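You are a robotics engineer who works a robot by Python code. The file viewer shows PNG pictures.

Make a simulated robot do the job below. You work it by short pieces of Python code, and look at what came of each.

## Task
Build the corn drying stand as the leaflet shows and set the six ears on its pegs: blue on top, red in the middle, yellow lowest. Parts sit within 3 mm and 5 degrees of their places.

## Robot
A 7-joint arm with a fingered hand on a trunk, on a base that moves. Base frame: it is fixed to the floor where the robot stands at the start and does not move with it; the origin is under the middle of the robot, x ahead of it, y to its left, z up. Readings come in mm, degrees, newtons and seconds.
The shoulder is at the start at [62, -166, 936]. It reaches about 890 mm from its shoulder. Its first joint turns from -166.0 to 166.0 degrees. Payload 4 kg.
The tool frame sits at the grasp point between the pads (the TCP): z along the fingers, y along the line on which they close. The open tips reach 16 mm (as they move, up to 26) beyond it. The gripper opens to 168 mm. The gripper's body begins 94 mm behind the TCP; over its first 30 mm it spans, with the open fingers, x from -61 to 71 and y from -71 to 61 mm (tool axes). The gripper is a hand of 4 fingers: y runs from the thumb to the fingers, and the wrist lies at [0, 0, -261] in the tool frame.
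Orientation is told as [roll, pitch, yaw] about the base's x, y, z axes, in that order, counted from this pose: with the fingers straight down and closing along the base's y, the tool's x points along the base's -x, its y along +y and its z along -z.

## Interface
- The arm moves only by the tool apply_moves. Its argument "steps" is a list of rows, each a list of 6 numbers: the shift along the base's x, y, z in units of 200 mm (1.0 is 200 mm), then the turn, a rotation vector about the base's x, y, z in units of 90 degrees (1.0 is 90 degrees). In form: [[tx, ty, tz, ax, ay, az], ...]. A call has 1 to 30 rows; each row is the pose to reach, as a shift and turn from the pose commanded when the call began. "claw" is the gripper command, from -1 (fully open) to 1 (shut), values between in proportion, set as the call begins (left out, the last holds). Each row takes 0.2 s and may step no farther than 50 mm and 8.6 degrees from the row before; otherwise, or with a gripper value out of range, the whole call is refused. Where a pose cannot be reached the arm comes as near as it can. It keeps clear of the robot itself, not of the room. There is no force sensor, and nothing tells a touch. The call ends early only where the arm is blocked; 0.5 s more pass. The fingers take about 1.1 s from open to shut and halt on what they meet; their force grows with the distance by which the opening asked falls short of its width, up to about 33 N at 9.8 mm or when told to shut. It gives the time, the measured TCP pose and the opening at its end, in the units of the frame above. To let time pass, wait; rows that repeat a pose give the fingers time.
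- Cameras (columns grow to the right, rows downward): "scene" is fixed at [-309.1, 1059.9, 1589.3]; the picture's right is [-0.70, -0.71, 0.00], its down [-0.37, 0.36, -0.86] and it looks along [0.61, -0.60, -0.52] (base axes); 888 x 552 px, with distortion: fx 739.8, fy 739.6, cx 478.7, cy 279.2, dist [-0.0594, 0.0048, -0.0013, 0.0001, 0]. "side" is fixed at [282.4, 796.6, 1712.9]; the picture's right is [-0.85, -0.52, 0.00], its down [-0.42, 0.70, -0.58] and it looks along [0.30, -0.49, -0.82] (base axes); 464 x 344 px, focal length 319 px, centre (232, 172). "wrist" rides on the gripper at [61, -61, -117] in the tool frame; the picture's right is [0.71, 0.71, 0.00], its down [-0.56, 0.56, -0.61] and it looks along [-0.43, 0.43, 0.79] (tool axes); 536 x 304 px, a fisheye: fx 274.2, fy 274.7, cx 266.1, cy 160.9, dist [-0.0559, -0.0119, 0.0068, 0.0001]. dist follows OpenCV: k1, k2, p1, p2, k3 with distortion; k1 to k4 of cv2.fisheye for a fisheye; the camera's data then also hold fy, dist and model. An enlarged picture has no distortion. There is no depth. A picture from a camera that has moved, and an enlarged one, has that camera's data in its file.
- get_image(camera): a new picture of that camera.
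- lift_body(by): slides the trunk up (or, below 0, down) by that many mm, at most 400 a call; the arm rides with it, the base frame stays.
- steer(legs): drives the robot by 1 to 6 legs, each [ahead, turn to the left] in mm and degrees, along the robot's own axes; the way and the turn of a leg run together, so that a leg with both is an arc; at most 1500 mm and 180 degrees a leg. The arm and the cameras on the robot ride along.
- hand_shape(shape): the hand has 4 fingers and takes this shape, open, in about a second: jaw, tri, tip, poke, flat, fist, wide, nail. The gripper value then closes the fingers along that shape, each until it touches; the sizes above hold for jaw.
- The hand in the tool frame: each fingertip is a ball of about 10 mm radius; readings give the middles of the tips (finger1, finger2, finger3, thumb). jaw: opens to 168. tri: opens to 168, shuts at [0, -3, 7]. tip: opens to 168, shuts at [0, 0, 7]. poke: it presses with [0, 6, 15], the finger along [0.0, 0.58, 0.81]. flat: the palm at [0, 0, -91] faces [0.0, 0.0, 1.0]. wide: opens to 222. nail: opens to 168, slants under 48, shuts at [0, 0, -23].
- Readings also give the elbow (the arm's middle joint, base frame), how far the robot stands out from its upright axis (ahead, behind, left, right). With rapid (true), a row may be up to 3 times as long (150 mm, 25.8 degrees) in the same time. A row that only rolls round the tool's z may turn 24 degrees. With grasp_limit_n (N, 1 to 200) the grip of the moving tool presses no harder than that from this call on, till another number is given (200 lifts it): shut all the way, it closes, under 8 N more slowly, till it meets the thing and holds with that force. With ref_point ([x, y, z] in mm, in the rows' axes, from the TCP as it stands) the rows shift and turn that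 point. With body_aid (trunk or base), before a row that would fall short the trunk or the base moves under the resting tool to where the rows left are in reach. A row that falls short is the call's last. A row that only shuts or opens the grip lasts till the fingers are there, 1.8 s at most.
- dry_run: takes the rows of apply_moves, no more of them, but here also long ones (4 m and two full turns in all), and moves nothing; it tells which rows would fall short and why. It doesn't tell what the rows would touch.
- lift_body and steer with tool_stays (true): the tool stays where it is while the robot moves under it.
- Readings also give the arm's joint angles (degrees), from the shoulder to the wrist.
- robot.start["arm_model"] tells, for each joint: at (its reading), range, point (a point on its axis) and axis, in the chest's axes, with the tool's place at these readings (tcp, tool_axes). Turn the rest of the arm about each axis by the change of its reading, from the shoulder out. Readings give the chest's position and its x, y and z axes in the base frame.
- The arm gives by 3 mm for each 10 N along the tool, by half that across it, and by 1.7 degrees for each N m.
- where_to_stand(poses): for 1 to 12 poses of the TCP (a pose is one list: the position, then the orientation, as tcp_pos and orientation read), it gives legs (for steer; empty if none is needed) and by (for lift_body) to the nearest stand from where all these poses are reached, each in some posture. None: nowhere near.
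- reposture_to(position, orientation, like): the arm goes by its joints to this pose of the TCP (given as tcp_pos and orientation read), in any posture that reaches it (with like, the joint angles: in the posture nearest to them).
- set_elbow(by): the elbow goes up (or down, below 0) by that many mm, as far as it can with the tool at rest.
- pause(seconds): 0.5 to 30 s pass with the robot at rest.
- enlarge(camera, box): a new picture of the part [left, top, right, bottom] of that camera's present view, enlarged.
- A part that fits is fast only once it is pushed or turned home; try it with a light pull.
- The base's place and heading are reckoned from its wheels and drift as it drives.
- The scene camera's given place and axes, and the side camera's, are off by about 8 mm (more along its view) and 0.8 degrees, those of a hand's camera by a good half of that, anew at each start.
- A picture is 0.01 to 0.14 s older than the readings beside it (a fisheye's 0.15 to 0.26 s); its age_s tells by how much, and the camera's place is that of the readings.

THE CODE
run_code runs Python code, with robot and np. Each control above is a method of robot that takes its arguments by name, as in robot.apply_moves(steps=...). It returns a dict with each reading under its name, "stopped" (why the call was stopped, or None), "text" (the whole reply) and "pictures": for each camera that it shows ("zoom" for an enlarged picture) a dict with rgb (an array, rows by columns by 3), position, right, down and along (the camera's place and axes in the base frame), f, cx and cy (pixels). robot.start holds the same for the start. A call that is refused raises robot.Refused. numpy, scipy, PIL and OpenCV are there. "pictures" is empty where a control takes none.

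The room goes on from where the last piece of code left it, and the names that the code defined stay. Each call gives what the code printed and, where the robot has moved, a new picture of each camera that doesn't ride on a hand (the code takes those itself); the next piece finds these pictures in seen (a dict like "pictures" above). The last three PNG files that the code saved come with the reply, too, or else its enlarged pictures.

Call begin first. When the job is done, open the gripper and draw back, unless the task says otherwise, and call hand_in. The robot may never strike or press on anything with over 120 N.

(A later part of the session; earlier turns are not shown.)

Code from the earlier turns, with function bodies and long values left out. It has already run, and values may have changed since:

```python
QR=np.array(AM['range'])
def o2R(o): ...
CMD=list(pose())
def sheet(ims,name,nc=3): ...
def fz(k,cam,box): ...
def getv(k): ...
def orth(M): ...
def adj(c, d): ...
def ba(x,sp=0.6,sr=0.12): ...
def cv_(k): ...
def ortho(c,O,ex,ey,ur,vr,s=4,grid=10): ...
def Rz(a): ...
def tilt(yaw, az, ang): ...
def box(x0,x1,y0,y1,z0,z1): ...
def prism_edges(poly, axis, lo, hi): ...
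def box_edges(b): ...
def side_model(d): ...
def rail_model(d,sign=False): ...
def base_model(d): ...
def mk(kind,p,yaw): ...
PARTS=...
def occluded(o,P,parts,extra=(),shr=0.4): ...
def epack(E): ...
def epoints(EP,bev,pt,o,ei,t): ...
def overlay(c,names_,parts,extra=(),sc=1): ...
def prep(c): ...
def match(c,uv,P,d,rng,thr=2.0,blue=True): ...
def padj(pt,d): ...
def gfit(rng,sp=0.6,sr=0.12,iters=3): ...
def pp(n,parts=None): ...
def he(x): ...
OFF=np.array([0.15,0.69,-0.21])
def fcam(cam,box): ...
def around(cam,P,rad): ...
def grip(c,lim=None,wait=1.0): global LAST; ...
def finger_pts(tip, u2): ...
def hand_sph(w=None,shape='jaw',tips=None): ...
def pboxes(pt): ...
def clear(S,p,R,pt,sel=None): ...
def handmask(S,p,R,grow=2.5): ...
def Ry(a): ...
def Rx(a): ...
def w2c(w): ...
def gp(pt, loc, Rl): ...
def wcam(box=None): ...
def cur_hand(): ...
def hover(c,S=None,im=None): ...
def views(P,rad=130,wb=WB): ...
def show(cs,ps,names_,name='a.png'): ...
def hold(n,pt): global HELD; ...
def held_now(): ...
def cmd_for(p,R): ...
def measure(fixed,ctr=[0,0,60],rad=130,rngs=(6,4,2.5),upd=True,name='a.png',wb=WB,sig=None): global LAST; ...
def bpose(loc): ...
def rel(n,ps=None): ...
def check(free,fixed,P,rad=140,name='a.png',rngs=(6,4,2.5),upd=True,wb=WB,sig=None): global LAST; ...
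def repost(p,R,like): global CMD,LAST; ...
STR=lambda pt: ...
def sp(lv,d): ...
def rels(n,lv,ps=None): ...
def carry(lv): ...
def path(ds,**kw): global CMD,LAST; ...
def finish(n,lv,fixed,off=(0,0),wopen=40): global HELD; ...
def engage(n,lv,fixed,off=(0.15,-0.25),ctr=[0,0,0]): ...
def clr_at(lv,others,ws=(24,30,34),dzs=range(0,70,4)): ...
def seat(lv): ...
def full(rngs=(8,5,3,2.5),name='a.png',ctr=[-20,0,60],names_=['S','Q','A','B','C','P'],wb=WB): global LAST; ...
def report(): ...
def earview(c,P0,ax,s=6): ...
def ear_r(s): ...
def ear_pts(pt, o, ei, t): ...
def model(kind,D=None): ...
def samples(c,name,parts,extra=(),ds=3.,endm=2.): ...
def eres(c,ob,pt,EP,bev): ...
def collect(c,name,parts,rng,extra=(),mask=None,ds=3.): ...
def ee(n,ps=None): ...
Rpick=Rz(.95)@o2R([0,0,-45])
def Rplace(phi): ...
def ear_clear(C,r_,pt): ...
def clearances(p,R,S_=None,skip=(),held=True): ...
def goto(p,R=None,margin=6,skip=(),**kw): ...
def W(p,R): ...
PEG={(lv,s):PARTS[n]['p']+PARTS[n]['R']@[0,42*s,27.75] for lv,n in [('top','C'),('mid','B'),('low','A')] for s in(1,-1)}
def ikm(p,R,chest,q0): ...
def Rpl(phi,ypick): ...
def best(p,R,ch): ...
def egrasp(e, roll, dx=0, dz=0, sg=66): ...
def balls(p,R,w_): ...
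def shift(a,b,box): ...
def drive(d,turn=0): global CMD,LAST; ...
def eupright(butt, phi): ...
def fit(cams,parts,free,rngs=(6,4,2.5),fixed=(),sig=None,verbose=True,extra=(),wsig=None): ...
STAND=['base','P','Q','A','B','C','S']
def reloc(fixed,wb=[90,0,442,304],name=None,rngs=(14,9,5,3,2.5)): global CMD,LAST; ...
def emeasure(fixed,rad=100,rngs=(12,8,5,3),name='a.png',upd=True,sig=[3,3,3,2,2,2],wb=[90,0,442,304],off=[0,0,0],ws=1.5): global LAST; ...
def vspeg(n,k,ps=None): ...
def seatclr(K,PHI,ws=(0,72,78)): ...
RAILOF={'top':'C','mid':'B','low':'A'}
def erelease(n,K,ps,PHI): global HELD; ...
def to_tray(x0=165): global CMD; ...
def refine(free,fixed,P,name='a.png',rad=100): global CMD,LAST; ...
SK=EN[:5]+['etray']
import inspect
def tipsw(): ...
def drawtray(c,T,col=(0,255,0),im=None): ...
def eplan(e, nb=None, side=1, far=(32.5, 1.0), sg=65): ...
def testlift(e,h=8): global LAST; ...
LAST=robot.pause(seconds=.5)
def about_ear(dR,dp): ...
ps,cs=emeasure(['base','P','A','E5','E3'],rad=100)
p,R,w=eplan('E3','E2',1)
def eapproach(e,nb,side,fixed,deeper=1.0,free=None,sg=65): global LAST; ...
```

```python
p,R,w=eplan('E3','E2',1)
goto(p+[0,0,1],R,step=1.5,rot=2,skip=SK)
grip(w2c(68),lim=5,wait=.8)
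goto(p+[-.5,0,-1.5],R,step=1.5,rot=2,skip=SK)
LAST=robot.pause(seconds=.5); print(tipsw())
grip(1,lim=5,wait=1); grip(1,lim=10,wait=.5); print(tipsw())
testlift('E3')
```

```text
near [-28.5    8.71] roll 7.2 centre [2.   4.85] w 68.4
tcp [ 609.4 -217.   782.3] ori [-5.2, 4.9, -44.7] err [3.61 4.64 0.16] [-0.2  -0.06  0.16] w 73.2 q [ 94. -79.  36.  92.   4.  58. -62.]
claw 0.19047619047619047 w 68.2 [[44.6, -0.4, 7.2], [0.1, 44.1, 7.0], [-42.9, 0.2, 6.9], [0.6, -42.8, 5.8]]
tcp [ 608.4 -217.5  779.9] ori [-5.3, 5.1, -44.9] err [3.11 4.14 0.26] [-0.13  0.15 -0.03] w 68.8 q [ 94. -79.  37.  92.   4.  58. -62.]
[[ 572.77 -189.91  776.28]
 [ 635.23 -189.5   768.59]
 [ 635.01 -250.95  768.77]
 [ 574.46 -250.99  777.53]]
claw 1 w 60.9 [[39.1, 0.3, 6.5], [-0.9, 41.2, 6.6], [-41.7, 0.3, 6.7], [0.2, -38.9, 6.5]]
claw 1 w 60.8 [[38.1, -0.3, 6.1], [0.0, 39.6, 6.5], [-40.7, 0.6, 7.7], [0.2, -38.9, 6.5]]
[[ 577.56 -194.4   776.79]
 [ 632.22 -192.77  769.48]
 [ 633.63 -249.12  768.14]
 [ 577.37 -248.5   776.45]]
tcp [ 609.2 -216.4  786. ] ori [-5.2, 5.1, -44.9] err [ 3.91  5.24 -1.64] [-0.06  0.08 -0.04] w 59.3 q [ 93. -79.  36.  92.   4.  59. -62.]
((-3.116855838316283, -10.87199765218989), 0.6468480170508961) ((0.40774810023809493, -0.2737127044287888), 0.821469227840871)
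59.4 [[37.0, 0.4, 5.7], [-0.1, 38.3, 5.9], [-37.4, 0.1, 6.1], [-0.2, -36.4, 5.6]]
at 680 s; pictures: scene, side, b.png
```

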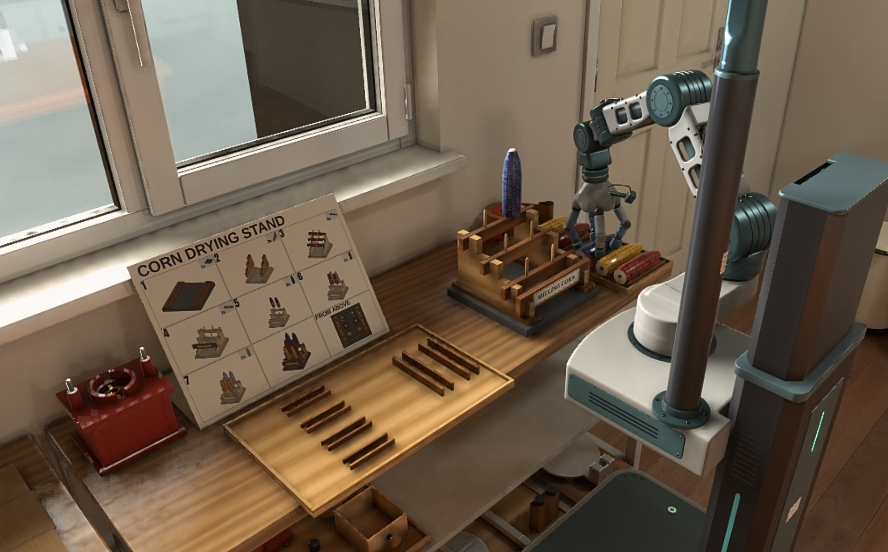

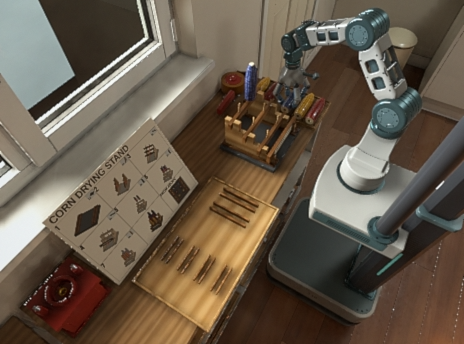

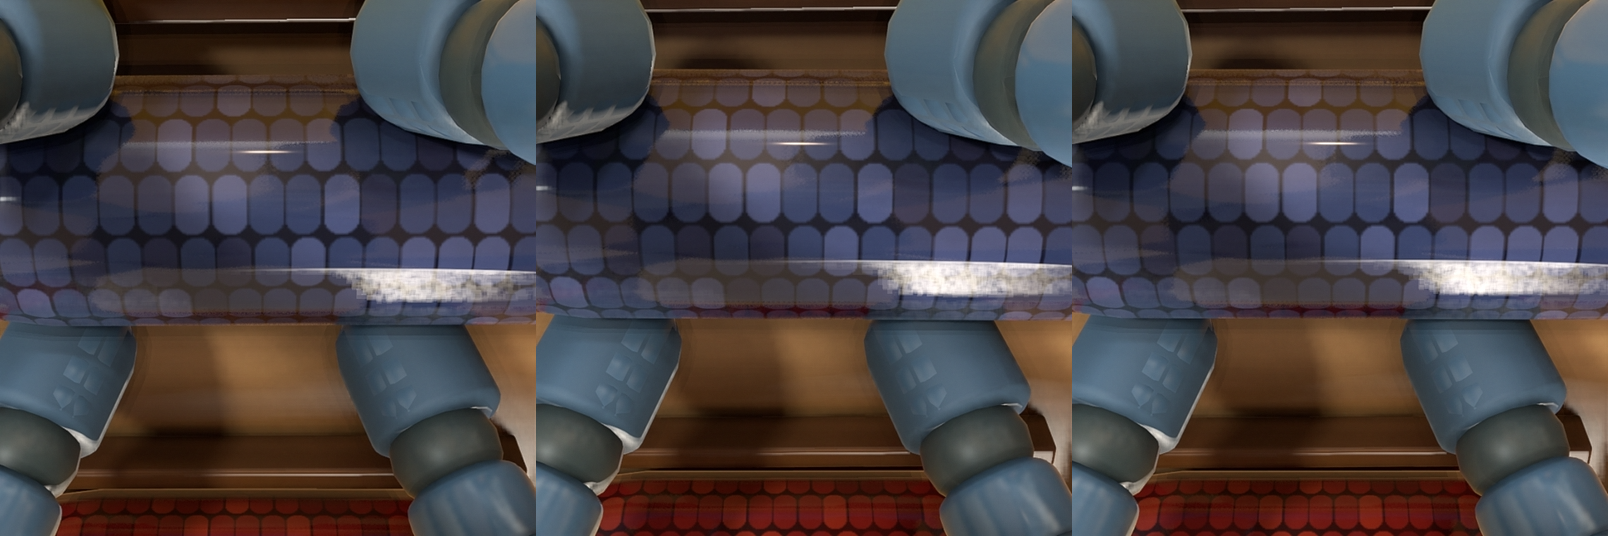

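```python
goto(CMD[0]+[0,0,32],step=8,skip=SK,margin=0)
goto([630,-228,880],Rpick,step=15,rot=4,margin=5)
goto([660,-235,960],Rpick,step=20,margin=10)
ps,cs=emeasure(['C','B'])
```

```text
tcp [ 608.  -216.6  818.3] ori [-5.2, 5.1, -44.9] err [ 2.71  5.04 -1.34] [-0.06  0.08 -0.04] w 59.4 q [ 92. -78.  32.  92.   4.  64. -63.]
tcp [ 631.6 -223.5  877.9] ori [-0.4, 0.3, -44.1] err [ 1.6  4.5 -2.1] [-0.08  0.49 -0.05] w 59.4 q [ 92. -76.  25.  88.   0.  67. -62.]
tcp [ 661.5 -229.   958.6] ori [-0.3, 0.4, -44.1] err [ 1.5  6.  -1.4] [ 0.06  0.5  -0.05] w 59.4 q [ 85. -69.  25.  73.   1.  82. -63.]
n 325 med 0.31 inl 0.90
  E3 [ 659.22 -170.58  947.95] moved [ 1.19 -1.24 -1.64  0.29  0.   -0.42] sd [0.53 0.78 0.48 0.3  2.   0.32]
  wrist [ 0.24 -0.81  0.62  0.01 -0.02  0.13] sd [1.08 0.54 0.85 0.18 0.18 0.16]
in hand: s at TCP 63.7 axis point [ 0.28 -0.23 11.99] tips [37.0, 38.3, 37.4, 36.4]
at 685 s; pictures: scene, side, a.png
```

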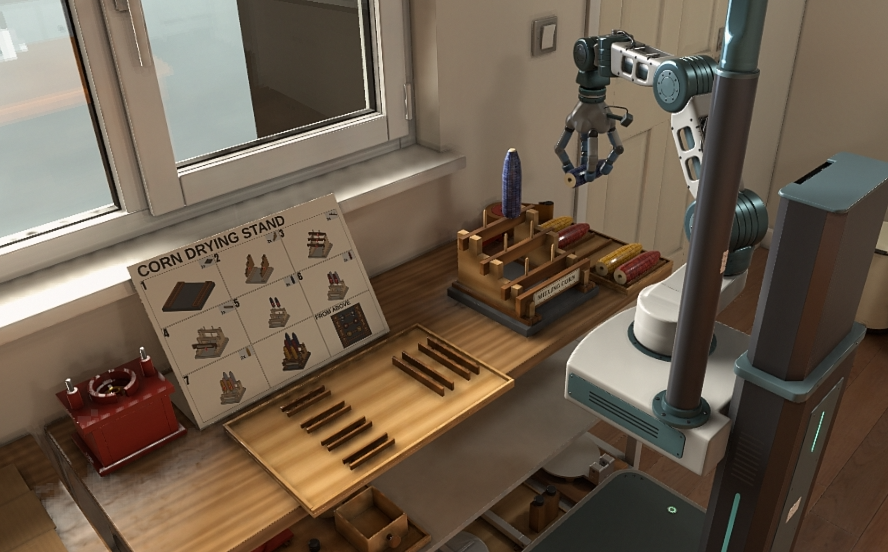

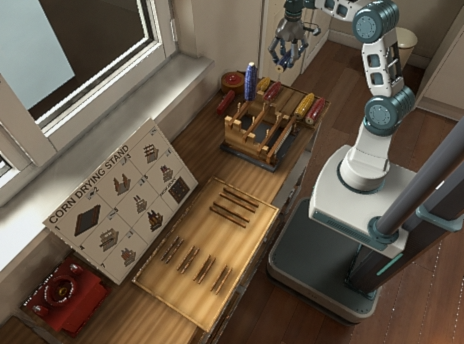

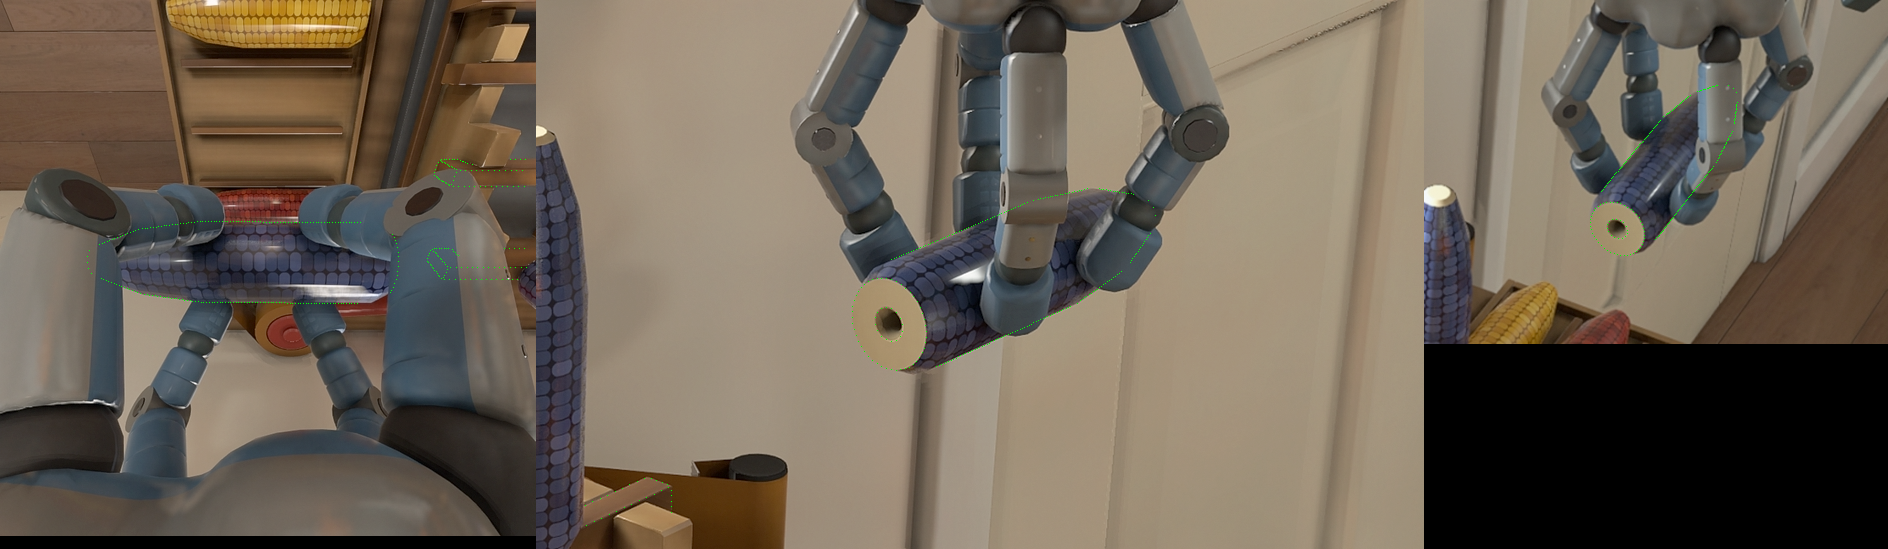

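```python
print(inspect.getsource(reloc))
drive(-255)
goto(*eupright([580,0,975],5),step=30,rot=7,margin=15)
pr,_=reloc(STAND); print(pr-CMD[0])
```

```text
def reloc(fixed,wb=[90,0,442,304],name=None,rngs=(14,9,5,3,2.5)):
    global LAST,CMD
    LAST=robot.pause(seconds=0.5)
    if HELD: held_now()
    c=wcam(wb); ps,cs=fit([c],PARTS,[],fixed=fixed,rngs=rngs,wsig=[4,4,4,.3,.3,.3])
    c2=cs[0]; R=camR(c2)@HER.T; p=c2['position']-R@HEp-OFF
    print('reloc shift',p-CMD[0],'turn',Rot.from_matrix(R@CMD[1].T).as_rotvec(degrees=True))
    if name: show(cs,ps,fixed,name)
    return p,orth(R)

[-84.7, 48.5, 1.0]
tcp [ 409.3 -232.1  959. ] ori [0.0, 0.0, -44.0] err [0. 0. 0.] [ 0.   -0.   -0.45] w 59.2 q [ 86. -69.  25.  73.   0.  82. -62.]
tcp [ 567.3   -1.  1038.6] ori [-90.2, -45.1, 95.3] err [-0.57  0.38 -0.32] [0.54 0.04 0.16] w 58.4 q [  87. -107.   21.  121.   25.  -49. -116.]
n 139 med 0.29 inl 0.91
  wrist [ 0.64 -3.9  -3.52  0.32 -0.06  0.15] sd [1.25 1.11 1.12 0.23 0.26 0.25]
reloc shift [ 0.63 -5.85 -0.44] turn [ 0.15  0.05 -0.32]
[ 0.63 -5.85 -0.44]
at 692 s; pictures: scene, side, 1262_zoom.png
```

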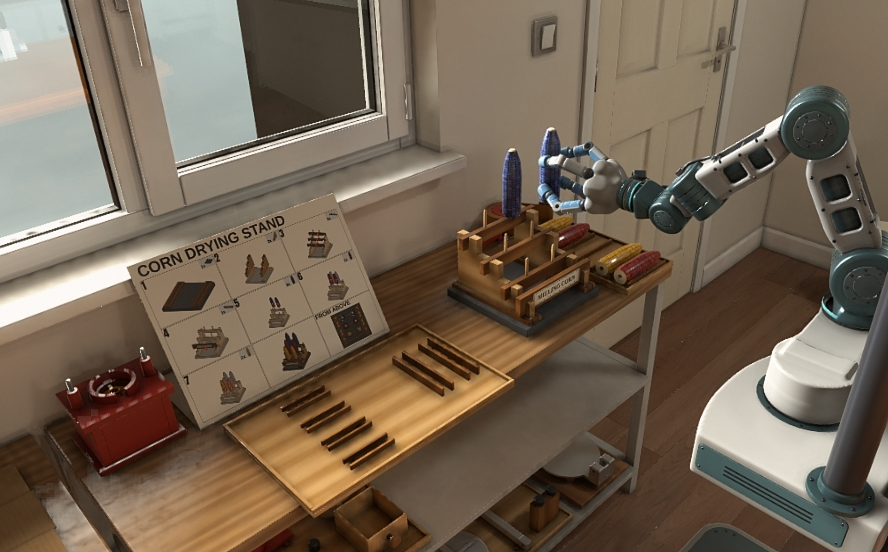

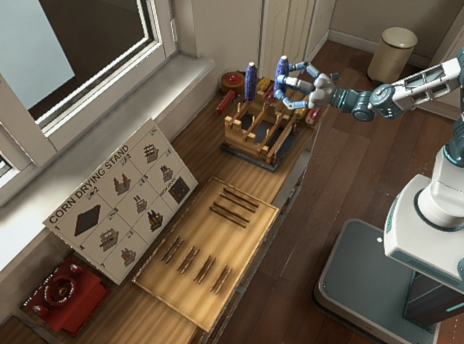

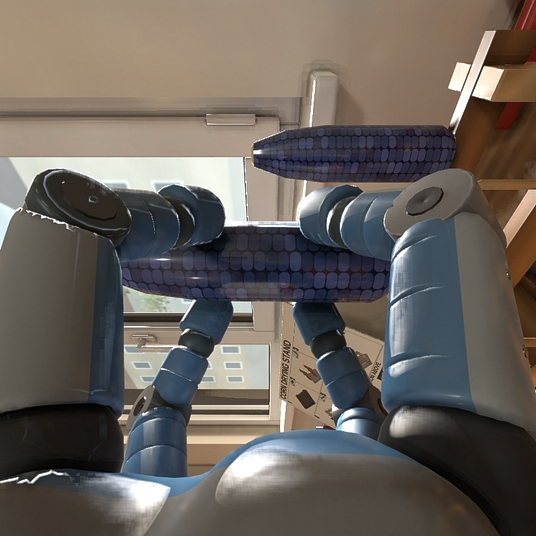

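```python
CMD[0]=CMD[0]+(pr-CMD[0])*0.9
K=('top',1)
for ph in (-5,0,5,10,15): print(ph); seatclr(K,ph)
```

```text
-5
0 {'Q': 13.0, 'C': 12.9}
72 {'Q': 10.2, 'C': 16.2, 'E6': 19.5}
78 {'Q': 9.0, 'B': 24.6, 'C': 14.5, 'E6': 17.5}
0
0 {'Q': 14.4, 'B': 23.4, 'C': 13.0, 'E6': 22.8}
72 {'Q': 11.8, 'B': 20.3, 'C': 17.2, 'E6': 17.6}
78 {'Q': 10.4, 'B': 19.0, 'C': 15.5, 'E6': 15.8}
5
0 {'Q': 16.0, 'B': 19.0, 'C': 13.1, 'E6': 20.1}
72 {'Q': 12.7, 'B': 15.6, 'C': 17.3, 'E6': 15.1}
78 {'Q': 11.5, 'B': 14.2, 'C': 15.5, 'E6': 13.4}
10
0 {'Q': 17.6, 'B': 15.9, 'C': 13.3, 'E6': 17.7}
72 {'Q': 14.4, 'B': 12.2, 'C': 16.1, 'E6': 12.6}
78 {'Q': 12.7, 'B': 10.7, 'C': 14.4, 'E6': 10.8}
15
0 {'Q': 19.8, 'B': 13.8, 'C': 13.5, 'E6': 14.2}
72 {'Q': 15.7, 'B': 10.7, 'C': 15.2, 'E6': 10.4}
78 {'Q': 13.5, 'B': 9.4, 'C': 13.4, 'E6': 8.7}
at 692 s; pictures: none, as the robot has not moved
```

```python
PHI=5; e='E3'
goto(*eupright(PEG[K]+[-50,0,75],PHI),step=20,margin=10)
goto(*eupright(PEG[K]+[0,0,70],PHI),step=12,margin=8)
goto(*eupright(PEG[K]+[0,0,52],PHI),step=8)
ps,cs=emeasure(STAND+['E6'],rad=115,off=[0,0,-15]); vspeg(e,K)
```

```text
tcp [ 635.1   63.3 1037.7] ori [-90.0, -45.1, 95.2] err [-0.12  3.38  1.07] [0.52 0.18 0.2 ] w 58.8 q [  77. -105.   31.  104.   32.  -41. -113.]
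tcp [ 684.7   62.9 1032.2] ori [-90.0, -45.2, 95.2] err [-0.52  2.98  0.57] [0.62 0.19 0.2 ] w 58.9 q [  71.  -95.   36.   96.   26.  -39. -118.]
tcp [ 684.9   64.1 1014.1] ori [-90.1, -45.2, 95.3] err [-0.32  4.18  0.47] [0.63 0.12 0.23] w 58.9 q [  71.  -95.   39.   96.   27.  -42. -116.]
n 992 med 0.36 inl 0.84
  E3 [697.24  59.53 952.2 ] moved [-0.11 -1.77  2.48 -0.33  0.44 -0.  ] sd [0.33 0.37 0.34 0.23 0.2  2.  ]
  wrist [-0.68 -1.13 -1.06  0.12 -0.2   0.3 ] sd [0.54 0.47 0.47 0.19 0.17 0.15]
in hand: s at TCP 61.1 axis point [ 1.37 -1.18 12.23] tips [37.0, 38.3, 37.6, 36.4]
E3 vs peg [-0.11 -1.77 54.48] lean [0.44 0.33]
at 697 s; pictures: scene, side, a.png
```

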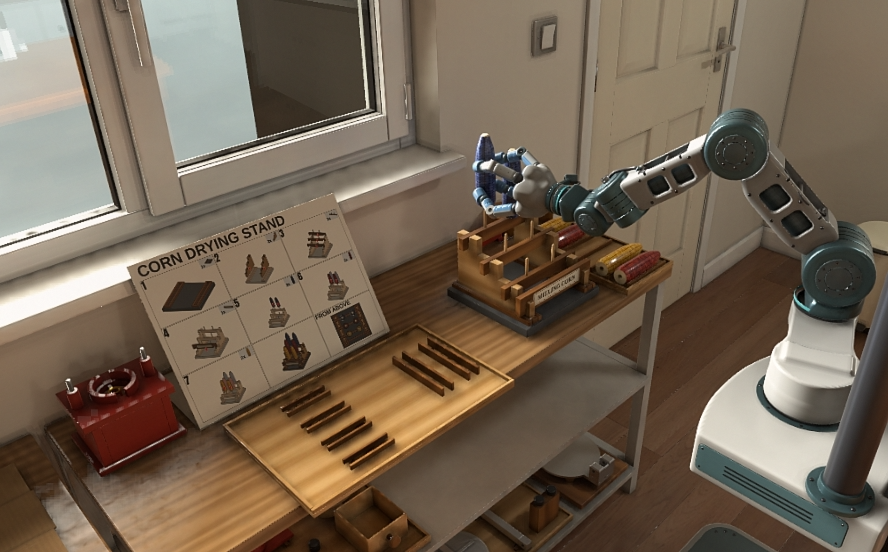

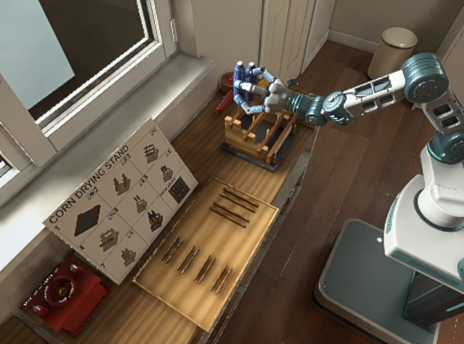

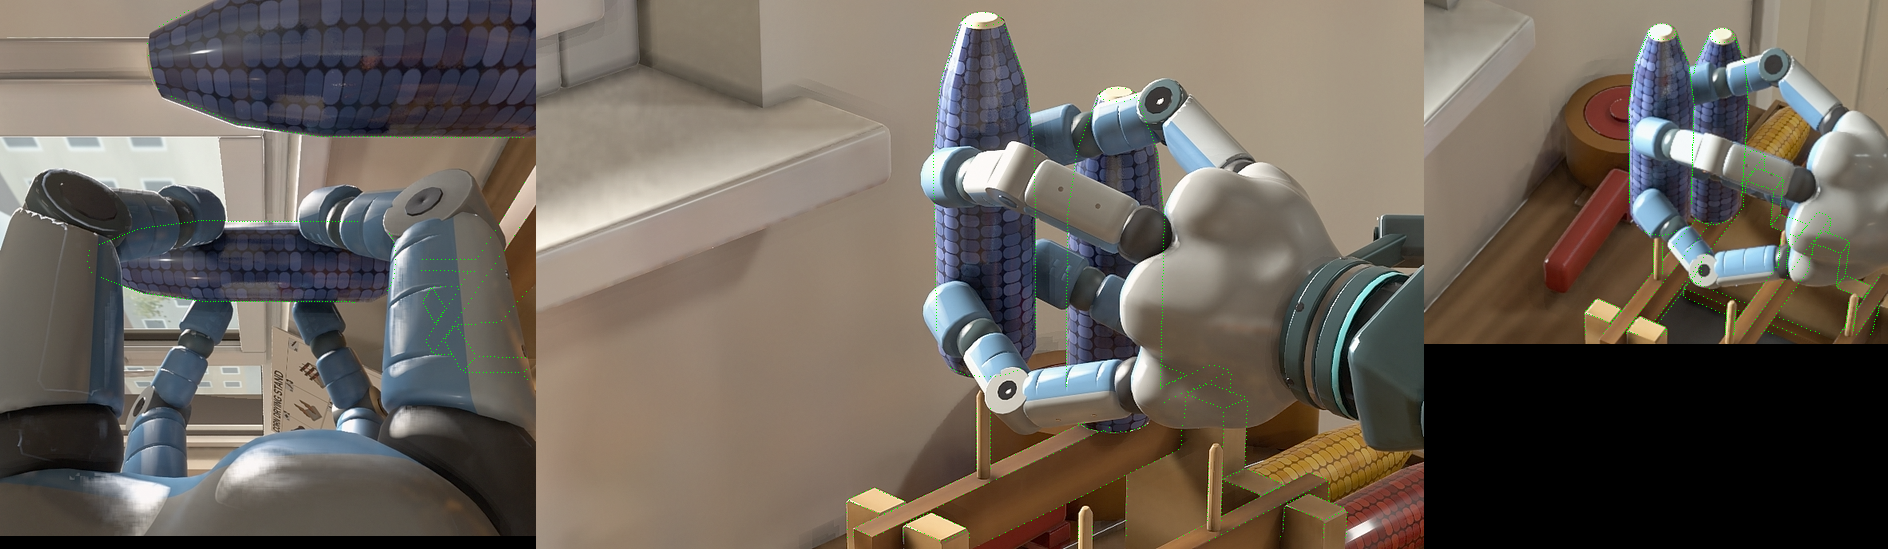

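```python
SKP=[RAILOF[K[0]]]
goto(*eupright(PEG[K]+[0,0,44],PHI),step=4,skip=SKP)
ps,cs=emeasure(STAND+['E6'],rad=115,off=[0,0,-15],name=None); d,l=vspeg(e,K)
assert np.hypot(*d[:2])<1.5
goto(*eupright(PEG[K]+[0,0,42],PHI),step=2,skip=SKP,quiet=True)
goto(*eupright(PEG[K]+[0,0,24],PHI),step=2,skip=SKP)
ps,cs=emeasure(STAND+['E6'],rad=115,off=[0,0,-15],upd=False); vspeg(e,K,ps)
```

```text
tcp [ 684.3   66.4 1003.1] ori [-91.0, -45.1, 95.8] err [-0.55  5.06  0.04] [ 0.26 -0.08  0.09] w 58.9 q [  71.  -95.   41.   96.   29.  -44. -114.]
n 1008 med 0.36 inl 0.86
  E3 [697.32  61.32 941.89] moved [-0.03  0.02  0.17 -0.24  0.01  0.  ] sd [0.32 0.36 0.35 0.24 0.21 2.  ]
  wrist [-0.92 -0.93 -0.89  0.11 -0.19  0.23] sd [0.57 0.42 0.39 0.19 0.16 0.14]
in hand: s at TCP 61.0 axis point [ 1.17 -0.98 12.24] tips [37.0, 38.3, 37.6, 36.4]
E3 vs peg [-0.03  0.02 44.17] lean [0.01 0.24]
tcp [685.6  67.  983.4] ori [-91.1, -45.1, 95.8] err [0.73 5.94 0.51] [ 0.02 -0.14  0.02] w 58.8 q [  73.  -98.   45.   94.   30.  -46. -113.]
n 1029 med 0.33 inl 0.88
  E3 [697.36  61.55 921.71] moved [ 0.02  0.24 -0.   -0.17  0.1   0.  ] sd [0.33 0.36 0.37 0.23 0.21 2.  ]
  wrist [-0.94 -0.67 -0.43  0.11 -0.18  0.18] sd [0.59 0.4  0.38 0.19 0.16 0.14]
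in hand: s at TCP 60.9 axis point [ 0.9  -0.67 12.4 ] tips [36.9, 38.3, 37.6, 36.4]
E3 vs peg [ 0.02  0.24 24.  ] lean [0.1  0.17]
at 702 s; pictures: scene, side, a.png
```

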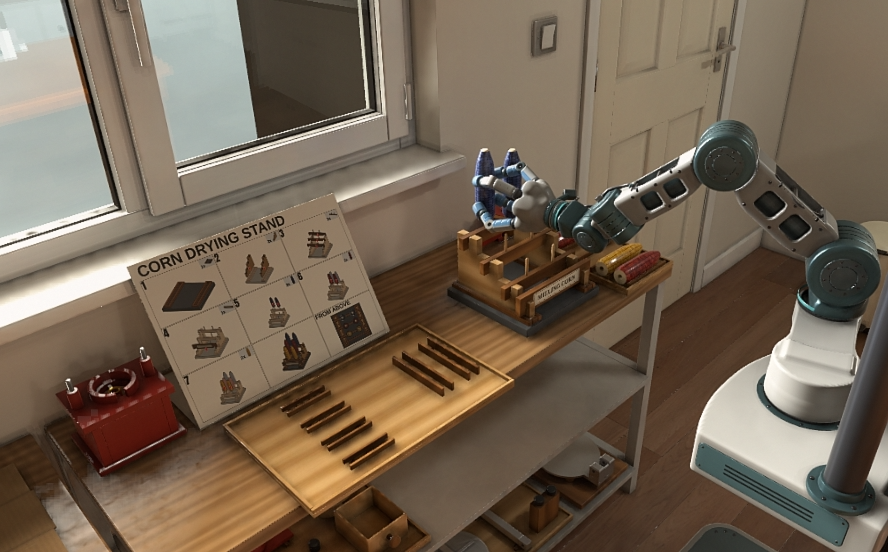

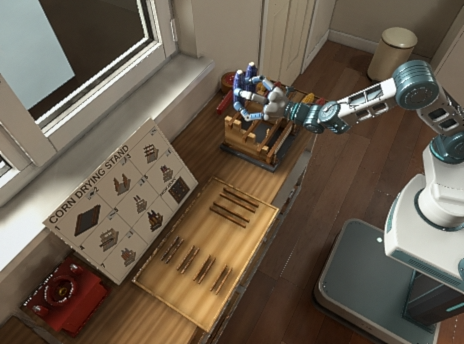

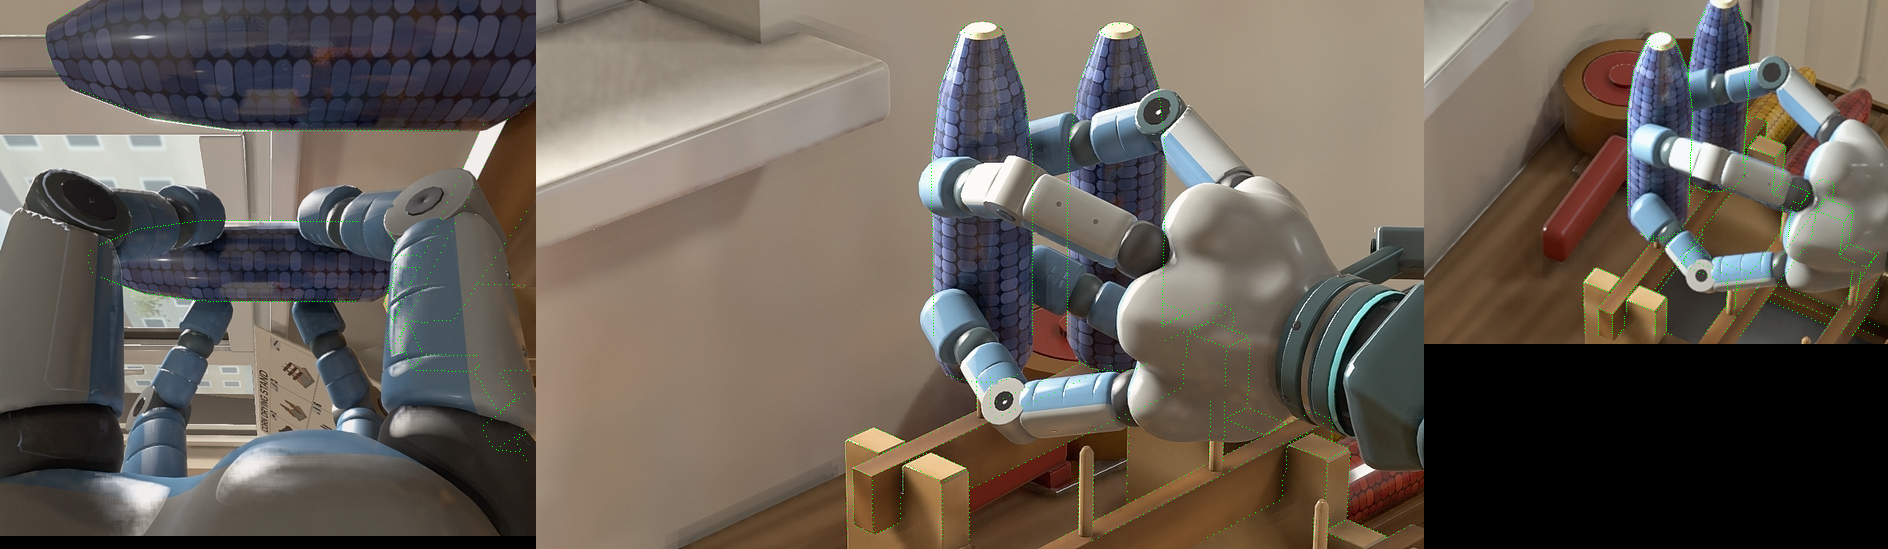

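```python
seatclr(K,PHI)
goto(*eupright(PEG[K]+[0,0,6],PHI),step=3,skip=SKP,quiet=True)
goto(*eupright(PEG[K]+[0,0,-1.5],PHI),step=1.5,skip=SKP)
ps,cs=emeasure(STAND+['E6'],rad=115,off=[0,0,-15],upd=False,name='b.png'); d,l=vspeg(e,K,ps)
assert d[2]<1.5
erelease(e,K,ps,PHI)
```

```text
0 {'Q': 13.4, 'B': 18.3, 'C': 12.3, 'E6': 21.2}
72 {'Q': 10.4, 'B': 15.8, 'C': 14.3, 'E6': 16.5}
78 {'Q': 9.2, 'B': 14.5, 'C': 12.5, 'E6': 14.9}
tcp [684.6  64.5 961.3] ori [-91.0, -45.5, 95.9] err [-0.27  3.44  3.91] [ 0.42 -0.03  0.19] w 58.8 q [  72.  -98.   49.   93.   32.  -48. -110.]
n 1157 med 0.33 inl 0.89
  E3 [697.86  60.76 899.1 ] moved [ 0.51 -0.54  2.89  0.09  0.1   0.  ] sd [0.32 0.37 0.31 0.23 0.2  2.  ]
  wrist [-2.45 -1.8   1.2   0.08 -0.24  0.23] sd [0.5  0.38 0.41 0.16 0.16 0.11]
in hand: s at TCP 58.1 axis point [ 1.67 -1.44 12.79] tips [36.9, 38.3, 37.6, 36.4]
E3 vs peg [ 0.51 -0.54  1.39] lean [ 0.1  -0.09]
claw 0.0714285714285714 w 78.3 [[48.6, 0.3, 7.0], [0.2, 49.1, 7.2], [-49.2, 0.0, 6.8], [-0.3, -48.6, 5.6]]
tcp [ 579.    58.7 1004. ] ori [-90.7, -45.5, 95.7] err [-1.27  6.79  0.11] [0.39 0.18 0.2 ] w 78.3 q [  88. -118.   34.  111.   42.  -48. -101.]
n 1545 med 0.37 inl 0.87
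  E3 [696.86  61.68 898.73] moved [-1.    0.91 -0.37  0.15  0.32  0.  ] sd [0.35 0.36 0.28 0.2  0.2  1.  ]
  wrist [-0.14 -0.43 -0.49  0.2  -0.06  0.05] sd [0.41 0.39 0.4  0.1  0.09 0.11]
E3 vs peg [-0.48  0.38  1.02] lean [ 0.42 -0.24]
at 713 s; pictures: scene, side, b.png, a.png
```

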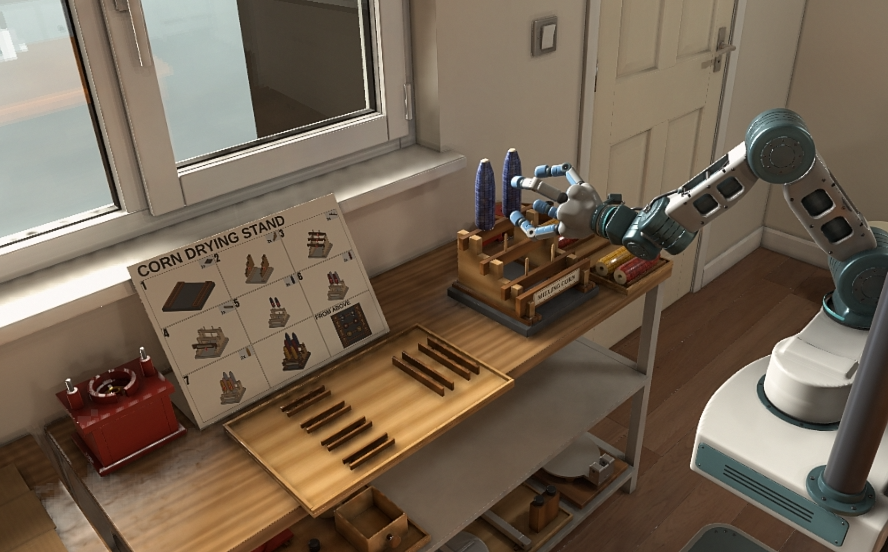

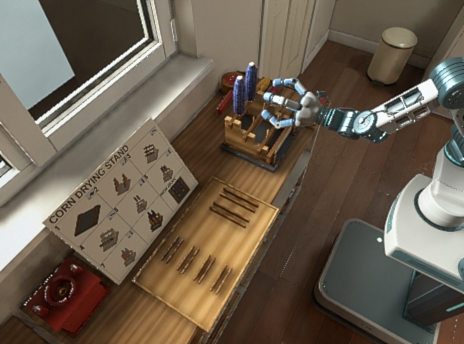

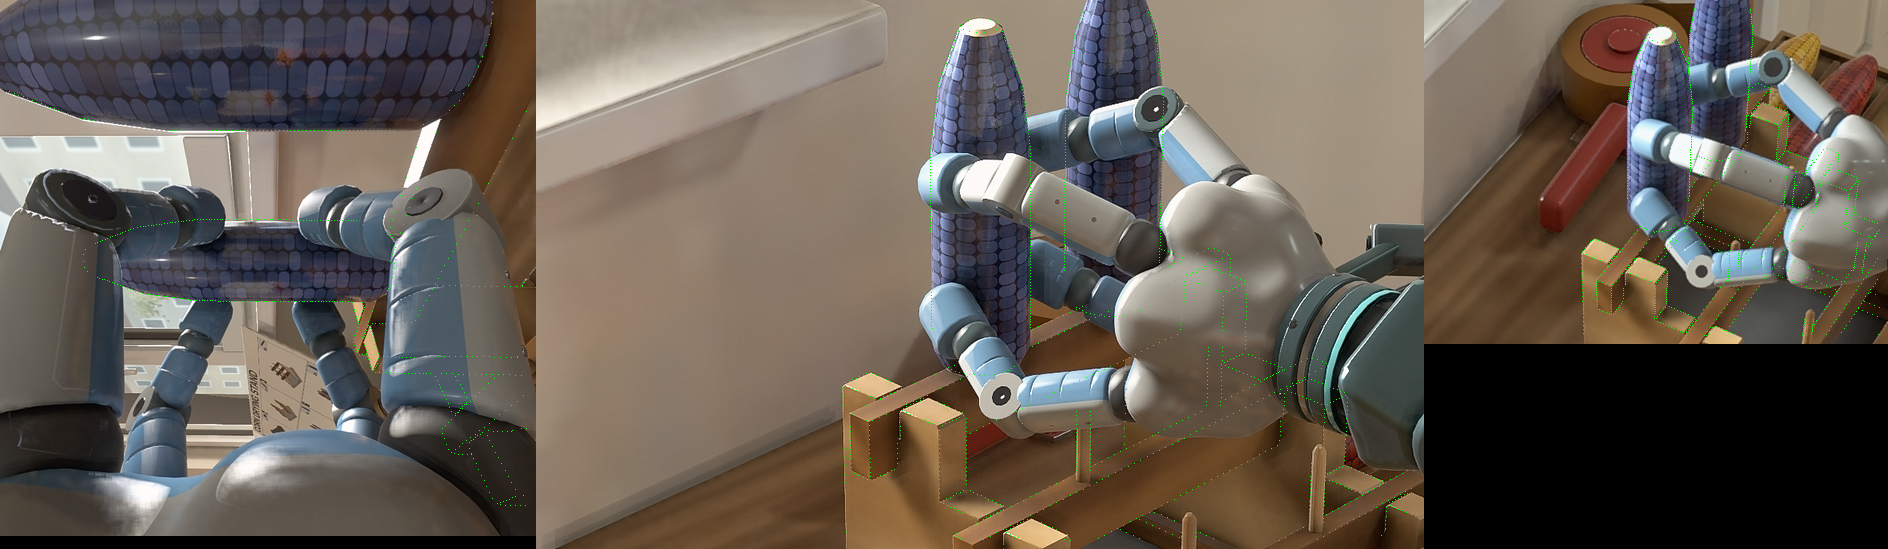

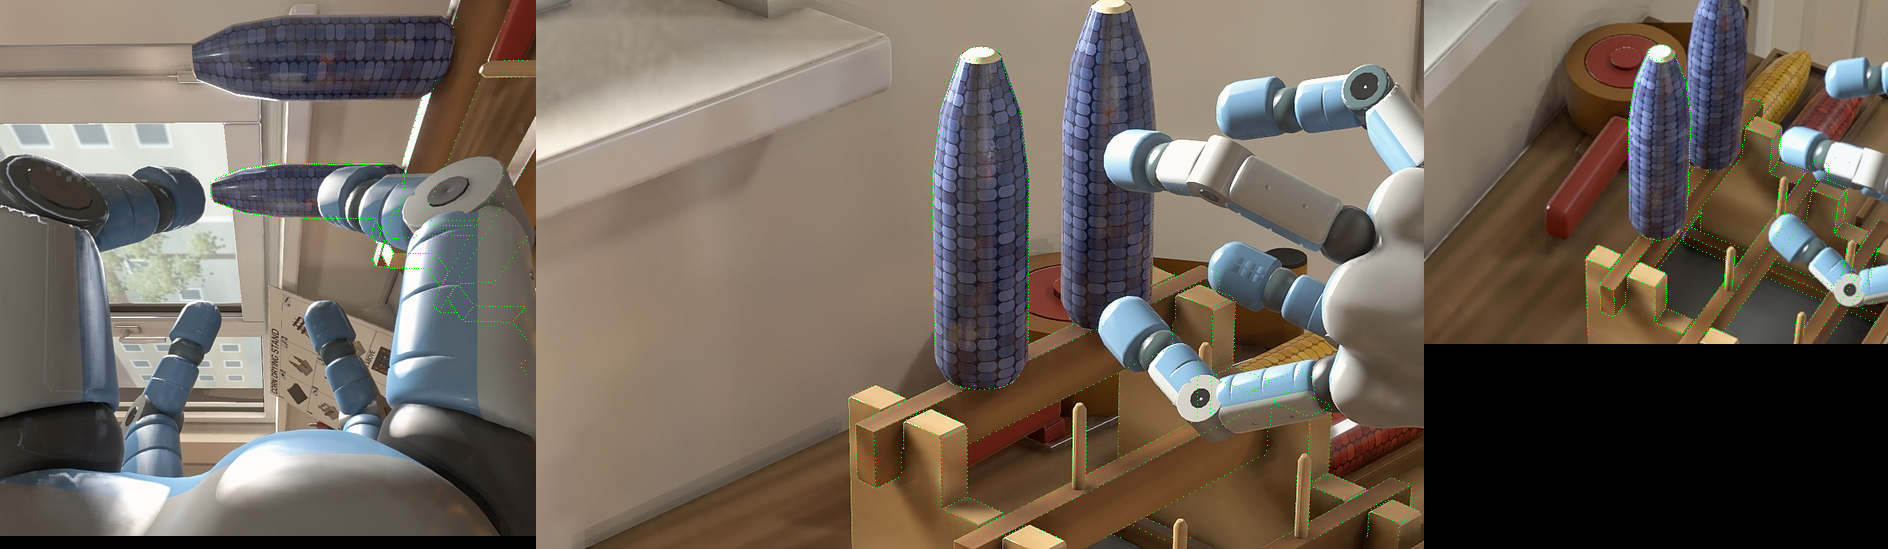

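```python
print(LAST['text'])
Rg=o2R([0,0,-45]); zt=Rg.T@[0,-1,0]
HN=dict(n='E4',p=np.array([0,0,12.5])-zt*62,R=np.stack([np.array([0,0,1.]),np.cross(zt,[0,0,1.]),zt],1))
HELD=HN
for K_ in [('mid',-1),('mid',1),('low',-1),('low',1)]:
    for ph in (0,5,10,15): print(K_,ph); seatclr(K_,ph,ws=(60,78))
HELD=None
```

```text
t: 713.3
tcp_pos: [579.3, 58.7, 1003.7]
orientation: [-90.7, -45.5, 95.7]
gripper_width: 78.3
shape: jaw
fingertips: [[48.6, 0.3, 7.0], [0.2, 49.1, 7.2], [-49.2, 0.0, 6.8], [-0.3, -48.6, 5.6]]
joint angles: [87.5, -118.5, 34.4, 111.0, 42.0, -47.7, -101.1]
elbow: [137.4, -18.4, 1200.4]
trunk travel left (down, up): [-486.0, 104.0]
robot x, y, heading: [-84.7, 48.5, 1.0]
stands out: [684.0, 263.0, 267.0, 267.0]
chest position: [-81.7, 50.4, 1005.3]
chest axes: [[0.9999, 0.0161, 0.0], [-0.0161, 0.9999, 0.0], [0.0, 0.0, 1.0]]
('mid', -1) 0
60 {'P': 13.7, 'A': 20.7, 'B': 14.7}
78 {'P': 9.6, 'A': 16.7, 'B': 14.4}
('mid', -1) 5
60 {'P': 12.1, 'B': 14.8}
78 {'P': 8.6, 'A': 22.1, 'B': 13.8}
('mid', -1) 10
60 {'P': 10.6, 'A': 22.8, 'B': 14.7}
78 {'P': 7.1, 'B': 12.7}
('mid', -1) 15
60 {'P': 8.7, 'A': 17.6, 'B': 14.6}
78 {'P': 5.7, 'A': 20.3, 'B': 11.6}
('mid', 1) 0
60 {'Q': 12.9, 'A': 22.1, 'B': 14.8}
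78 {'Q': 9.1, 'A': 18.3, 'B': 14.4}
('mid', 1) 5
60 {'Q': 14.4, 'A': 17.5, 'B': 14.7}
78 {'Q': 10.4, 'A': 13.3, 'B': 13.8}
('mid', 1) 10
60 {'Q': 16.1, 'A': 14.1, 'B': 14.6}
78 {'Q': 11.5, 'A': 9.4, 'B': 12.7}
('mid', 1) 15
60 {'Q': 18.5, 'A': 12.2, 'B': 14.5}
78 {'Q': 12.1, 'A': 8.1, 'B': 11.6}
('low', -1) 0
60 {'P': 15.3, 'A': 14.7, 'S': 8.8}
78 {'P': 11.0, 'A': 14.3, 'S': 7.7}
('low', -1) 5
60 {'P': 14.1, 'A': 14.8, 'S': 7.6}
78 {'P': 10.1, 'A': 13.8, 'S': 6.0}
('low', -1) 10
60 {'P': 12.5, 'A': 14.7, 'S': 6.2}
78 {'P': 8.8, 'A': 12.7, 'S': 3.7}
('low', -1) 15
60 {'P': 10.9, 'A': 14.7, 'S': 5.9}
78 {'P': 7.2, 'A': 11.6, 'S': 2.7}
('low', 1) 0
60 {'Q': 14.8, 'A': 14.8, 'S': 9.0}
78 {'Q': 10.8, 'A': 14.3, 'S': 7.9}
('low', 1) 5
60 {'Q': 16.4, 'A': 14.7, 'S': 7.8}
78 {'Q': 11.2, 'A': 13.8, 'S': 6.2}
('low', 1) 10
60 {'Q': 18.2, 'A': 14.6, 'S': 6.3}
78 {'Q': 11.6, 'A': 12.7, 'S': 3.8}
('low', 1) 15
60 {'Q': 19.2, 'A': 14.6, 'S': 6.0}
78 {'Q': 12.7, 'A': 11.6, 'S': 2.8}
at 713 s; pictures: none, as the robot has not moved
```

```python
HELD=HN; q0=np.array(LAST['joint angles']); print(QR)
for K_ in [('mid',-1),('mid',1),('low',-1),('low',1)]:
    for ph in (5,):
        for cx in (-82,-120,-160):
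            out=[]
            for cz in (1005,945,885,825):
                ms=[]
                for off in ([0,0,0],[0,0,70],[-70,0,45]):
                    p,R=eupright(PEG[K_]+off,ph); m,q=ikm(p,R,np.array([cx,50,cz]),q0); ms.append(round(float(m)))
                out.append(ms)
            print(K_,ph,cx,out)
HELD=None
```

```text
[[-164.  164.]
 [-135.  135.]
 [ -84.  118.]
 [   2.  147.]
 [ -84.   84.]
 [-115.  115.]
 [-172.  172.]]
('mid', -1) 5 -82 [[36, 31, 22], [31, 29, 20], [29, 31, 21], [31, 40, 24]]
('mid', -1) 5 -120 [[41, 40, 24], [41, 36, 24], [37, 39, 26], [38, 39, 31]]
('mid', -1) 5 -160 [[44, 42, 33], [42, 40, 30], [40, 39, 31], [39, 38, 38]]
('mid', 1) 5 -82 [[27, 33, 18], [33, 30, 20], [31, 32, 19], [31, 38, 25]]
('mid', 1) 5 -120 [[34, 35, 27], [37, 34, 28], [34, 36, 27], [36, 43, 31]]
('mid', 1) 5 -160 [[42, 43, 34], [43, 39, 30], [40, 43, 32], [42, 43, 35]]
('low', -1) 5 -82 [[23, 24, 8], [25, 21, 15], [21, 22, 15], [22, 27, 16]]
('low', -1) 5 -120 [[36, 28, 19], [29, 25, 18], [25, 26, 18], [26, 31, 20]]
('low', -1) 5 -160 [[40, 36, 27], [37, 34, 22], [34, 33, 22], [32, 38, 24]]
('low', 1) 5 -82 [[13, 20, 0], [19, 22, 4], [23, 21, 9], [23, 25, 13]]
('low', 1) 5 -120 [[22, 28, 8], [26, 29, 15], [30, 29, 16], [29, 32, 17]]
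('low', 1) 5 -160 [[28, 34, 20], [33, 31, 25], [32, 31, 23], [31, 38, 25]]
at 713 s; pictures: none, as the robot has not moved
```

```python
SK=['E1','E2','E4','E5','etray']
pr,_=to_tray(); CMD[0]=pr.copy()
p,R,w=eplan('E4','E5',-1)
grip(w2c(w),lim=5,wait=.5)
goto(p+[0,0,65],R,step=20,rot=5)
refine(['E4','E5'],['base','P','S','A','E2'],[690,-220,790],rad=120)
```

```text
tcp [ 410.8 -231.   981. ] ori [0.2, -0.3, -44.6] err [0.8 4.  1. ] [-0.07 -0.35 -0.55] w 78.3 q [ 86. -69.  25.  68.   0.  86. -62.]
[165.8, 58.5, 1.1]
tcp [ 661.2 -225.6  981. ] ori [0.1, -0.2, -44.4] err [0. 0. 0.] [-0.07 -0.21 -0.45] w 78.3 q [ 85. -69.  25.  68.   0.  86. -61.]
tcp [ 650.2 -215.5  930.1] ori [0.0, -0.2, -44.4] err [ 0.2 -0.5  0.1] [-0.14 -0.14 -0.35] w 78.3 q [ 90. -75.  25.  79.   0.  76. -60.]
n 288 med 0.40 inl 0.82
  wrist [-6.73 -2.92 -0.51  0.23 -0.26  0.28] sd [1.27 1.13 0.94 0.21 0.22 0.22]
reloc shift [-2.93 -7.39 -1.73] turn [-0.04  0.23 -0.38]
near [-27.11  12.36] roll -10.8 centre [2.69 6.68] w 67.2
claw 0.19969718989220586 w 67.2 [[42.4, 0.1, 7.1], [0.6, 43.0, 7.2], [-42.9, -0.5, 7.4], [0.1, -43.3, 6.7]]
tcp [ 702.1 -217.6  849.3] ori [8.0, -7.6, -46.0] err [2.96 5.28 1.38] [ 0.23 -0.22 -0.37] w 67.2 q [ 94. -78.  33.  83.  -5.  53. -55.]
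n 1458 med 0.36 inl 0.80
  E4 [ 702.97 -157.95  769.42] moved [-0.3  -0.75  0.04 -0.02  0.   -0.01] sd [0.39 0.5  0.14 0.09 1.   0.25]
  E5 [ 757.48 -157.5   769.42] moved [ 0.28  0.12  0.03 -0.03 -0.03  0.67] sd [0.6  0.73 0.14 0.09 1.   0.37]
  wrist [ 0.15  0.06  1.84  0.01 -0.01  0.16] sd [0.74 0.49 0.65 0.12 0.12 0.17]
hand shift [ 1.41  0.15 -1.18] turn [ 0.11  0.01 -0.11]
E4 butt [ 702.97 -157.95  769.42] axis [ -0.1 -57.3   0.3]
E5 butt [ 757.48 -157.5   769.42] axis [  0.9 -57.3   0.1]
at 724 s; pictures: scene, side, b.png, a.png
```

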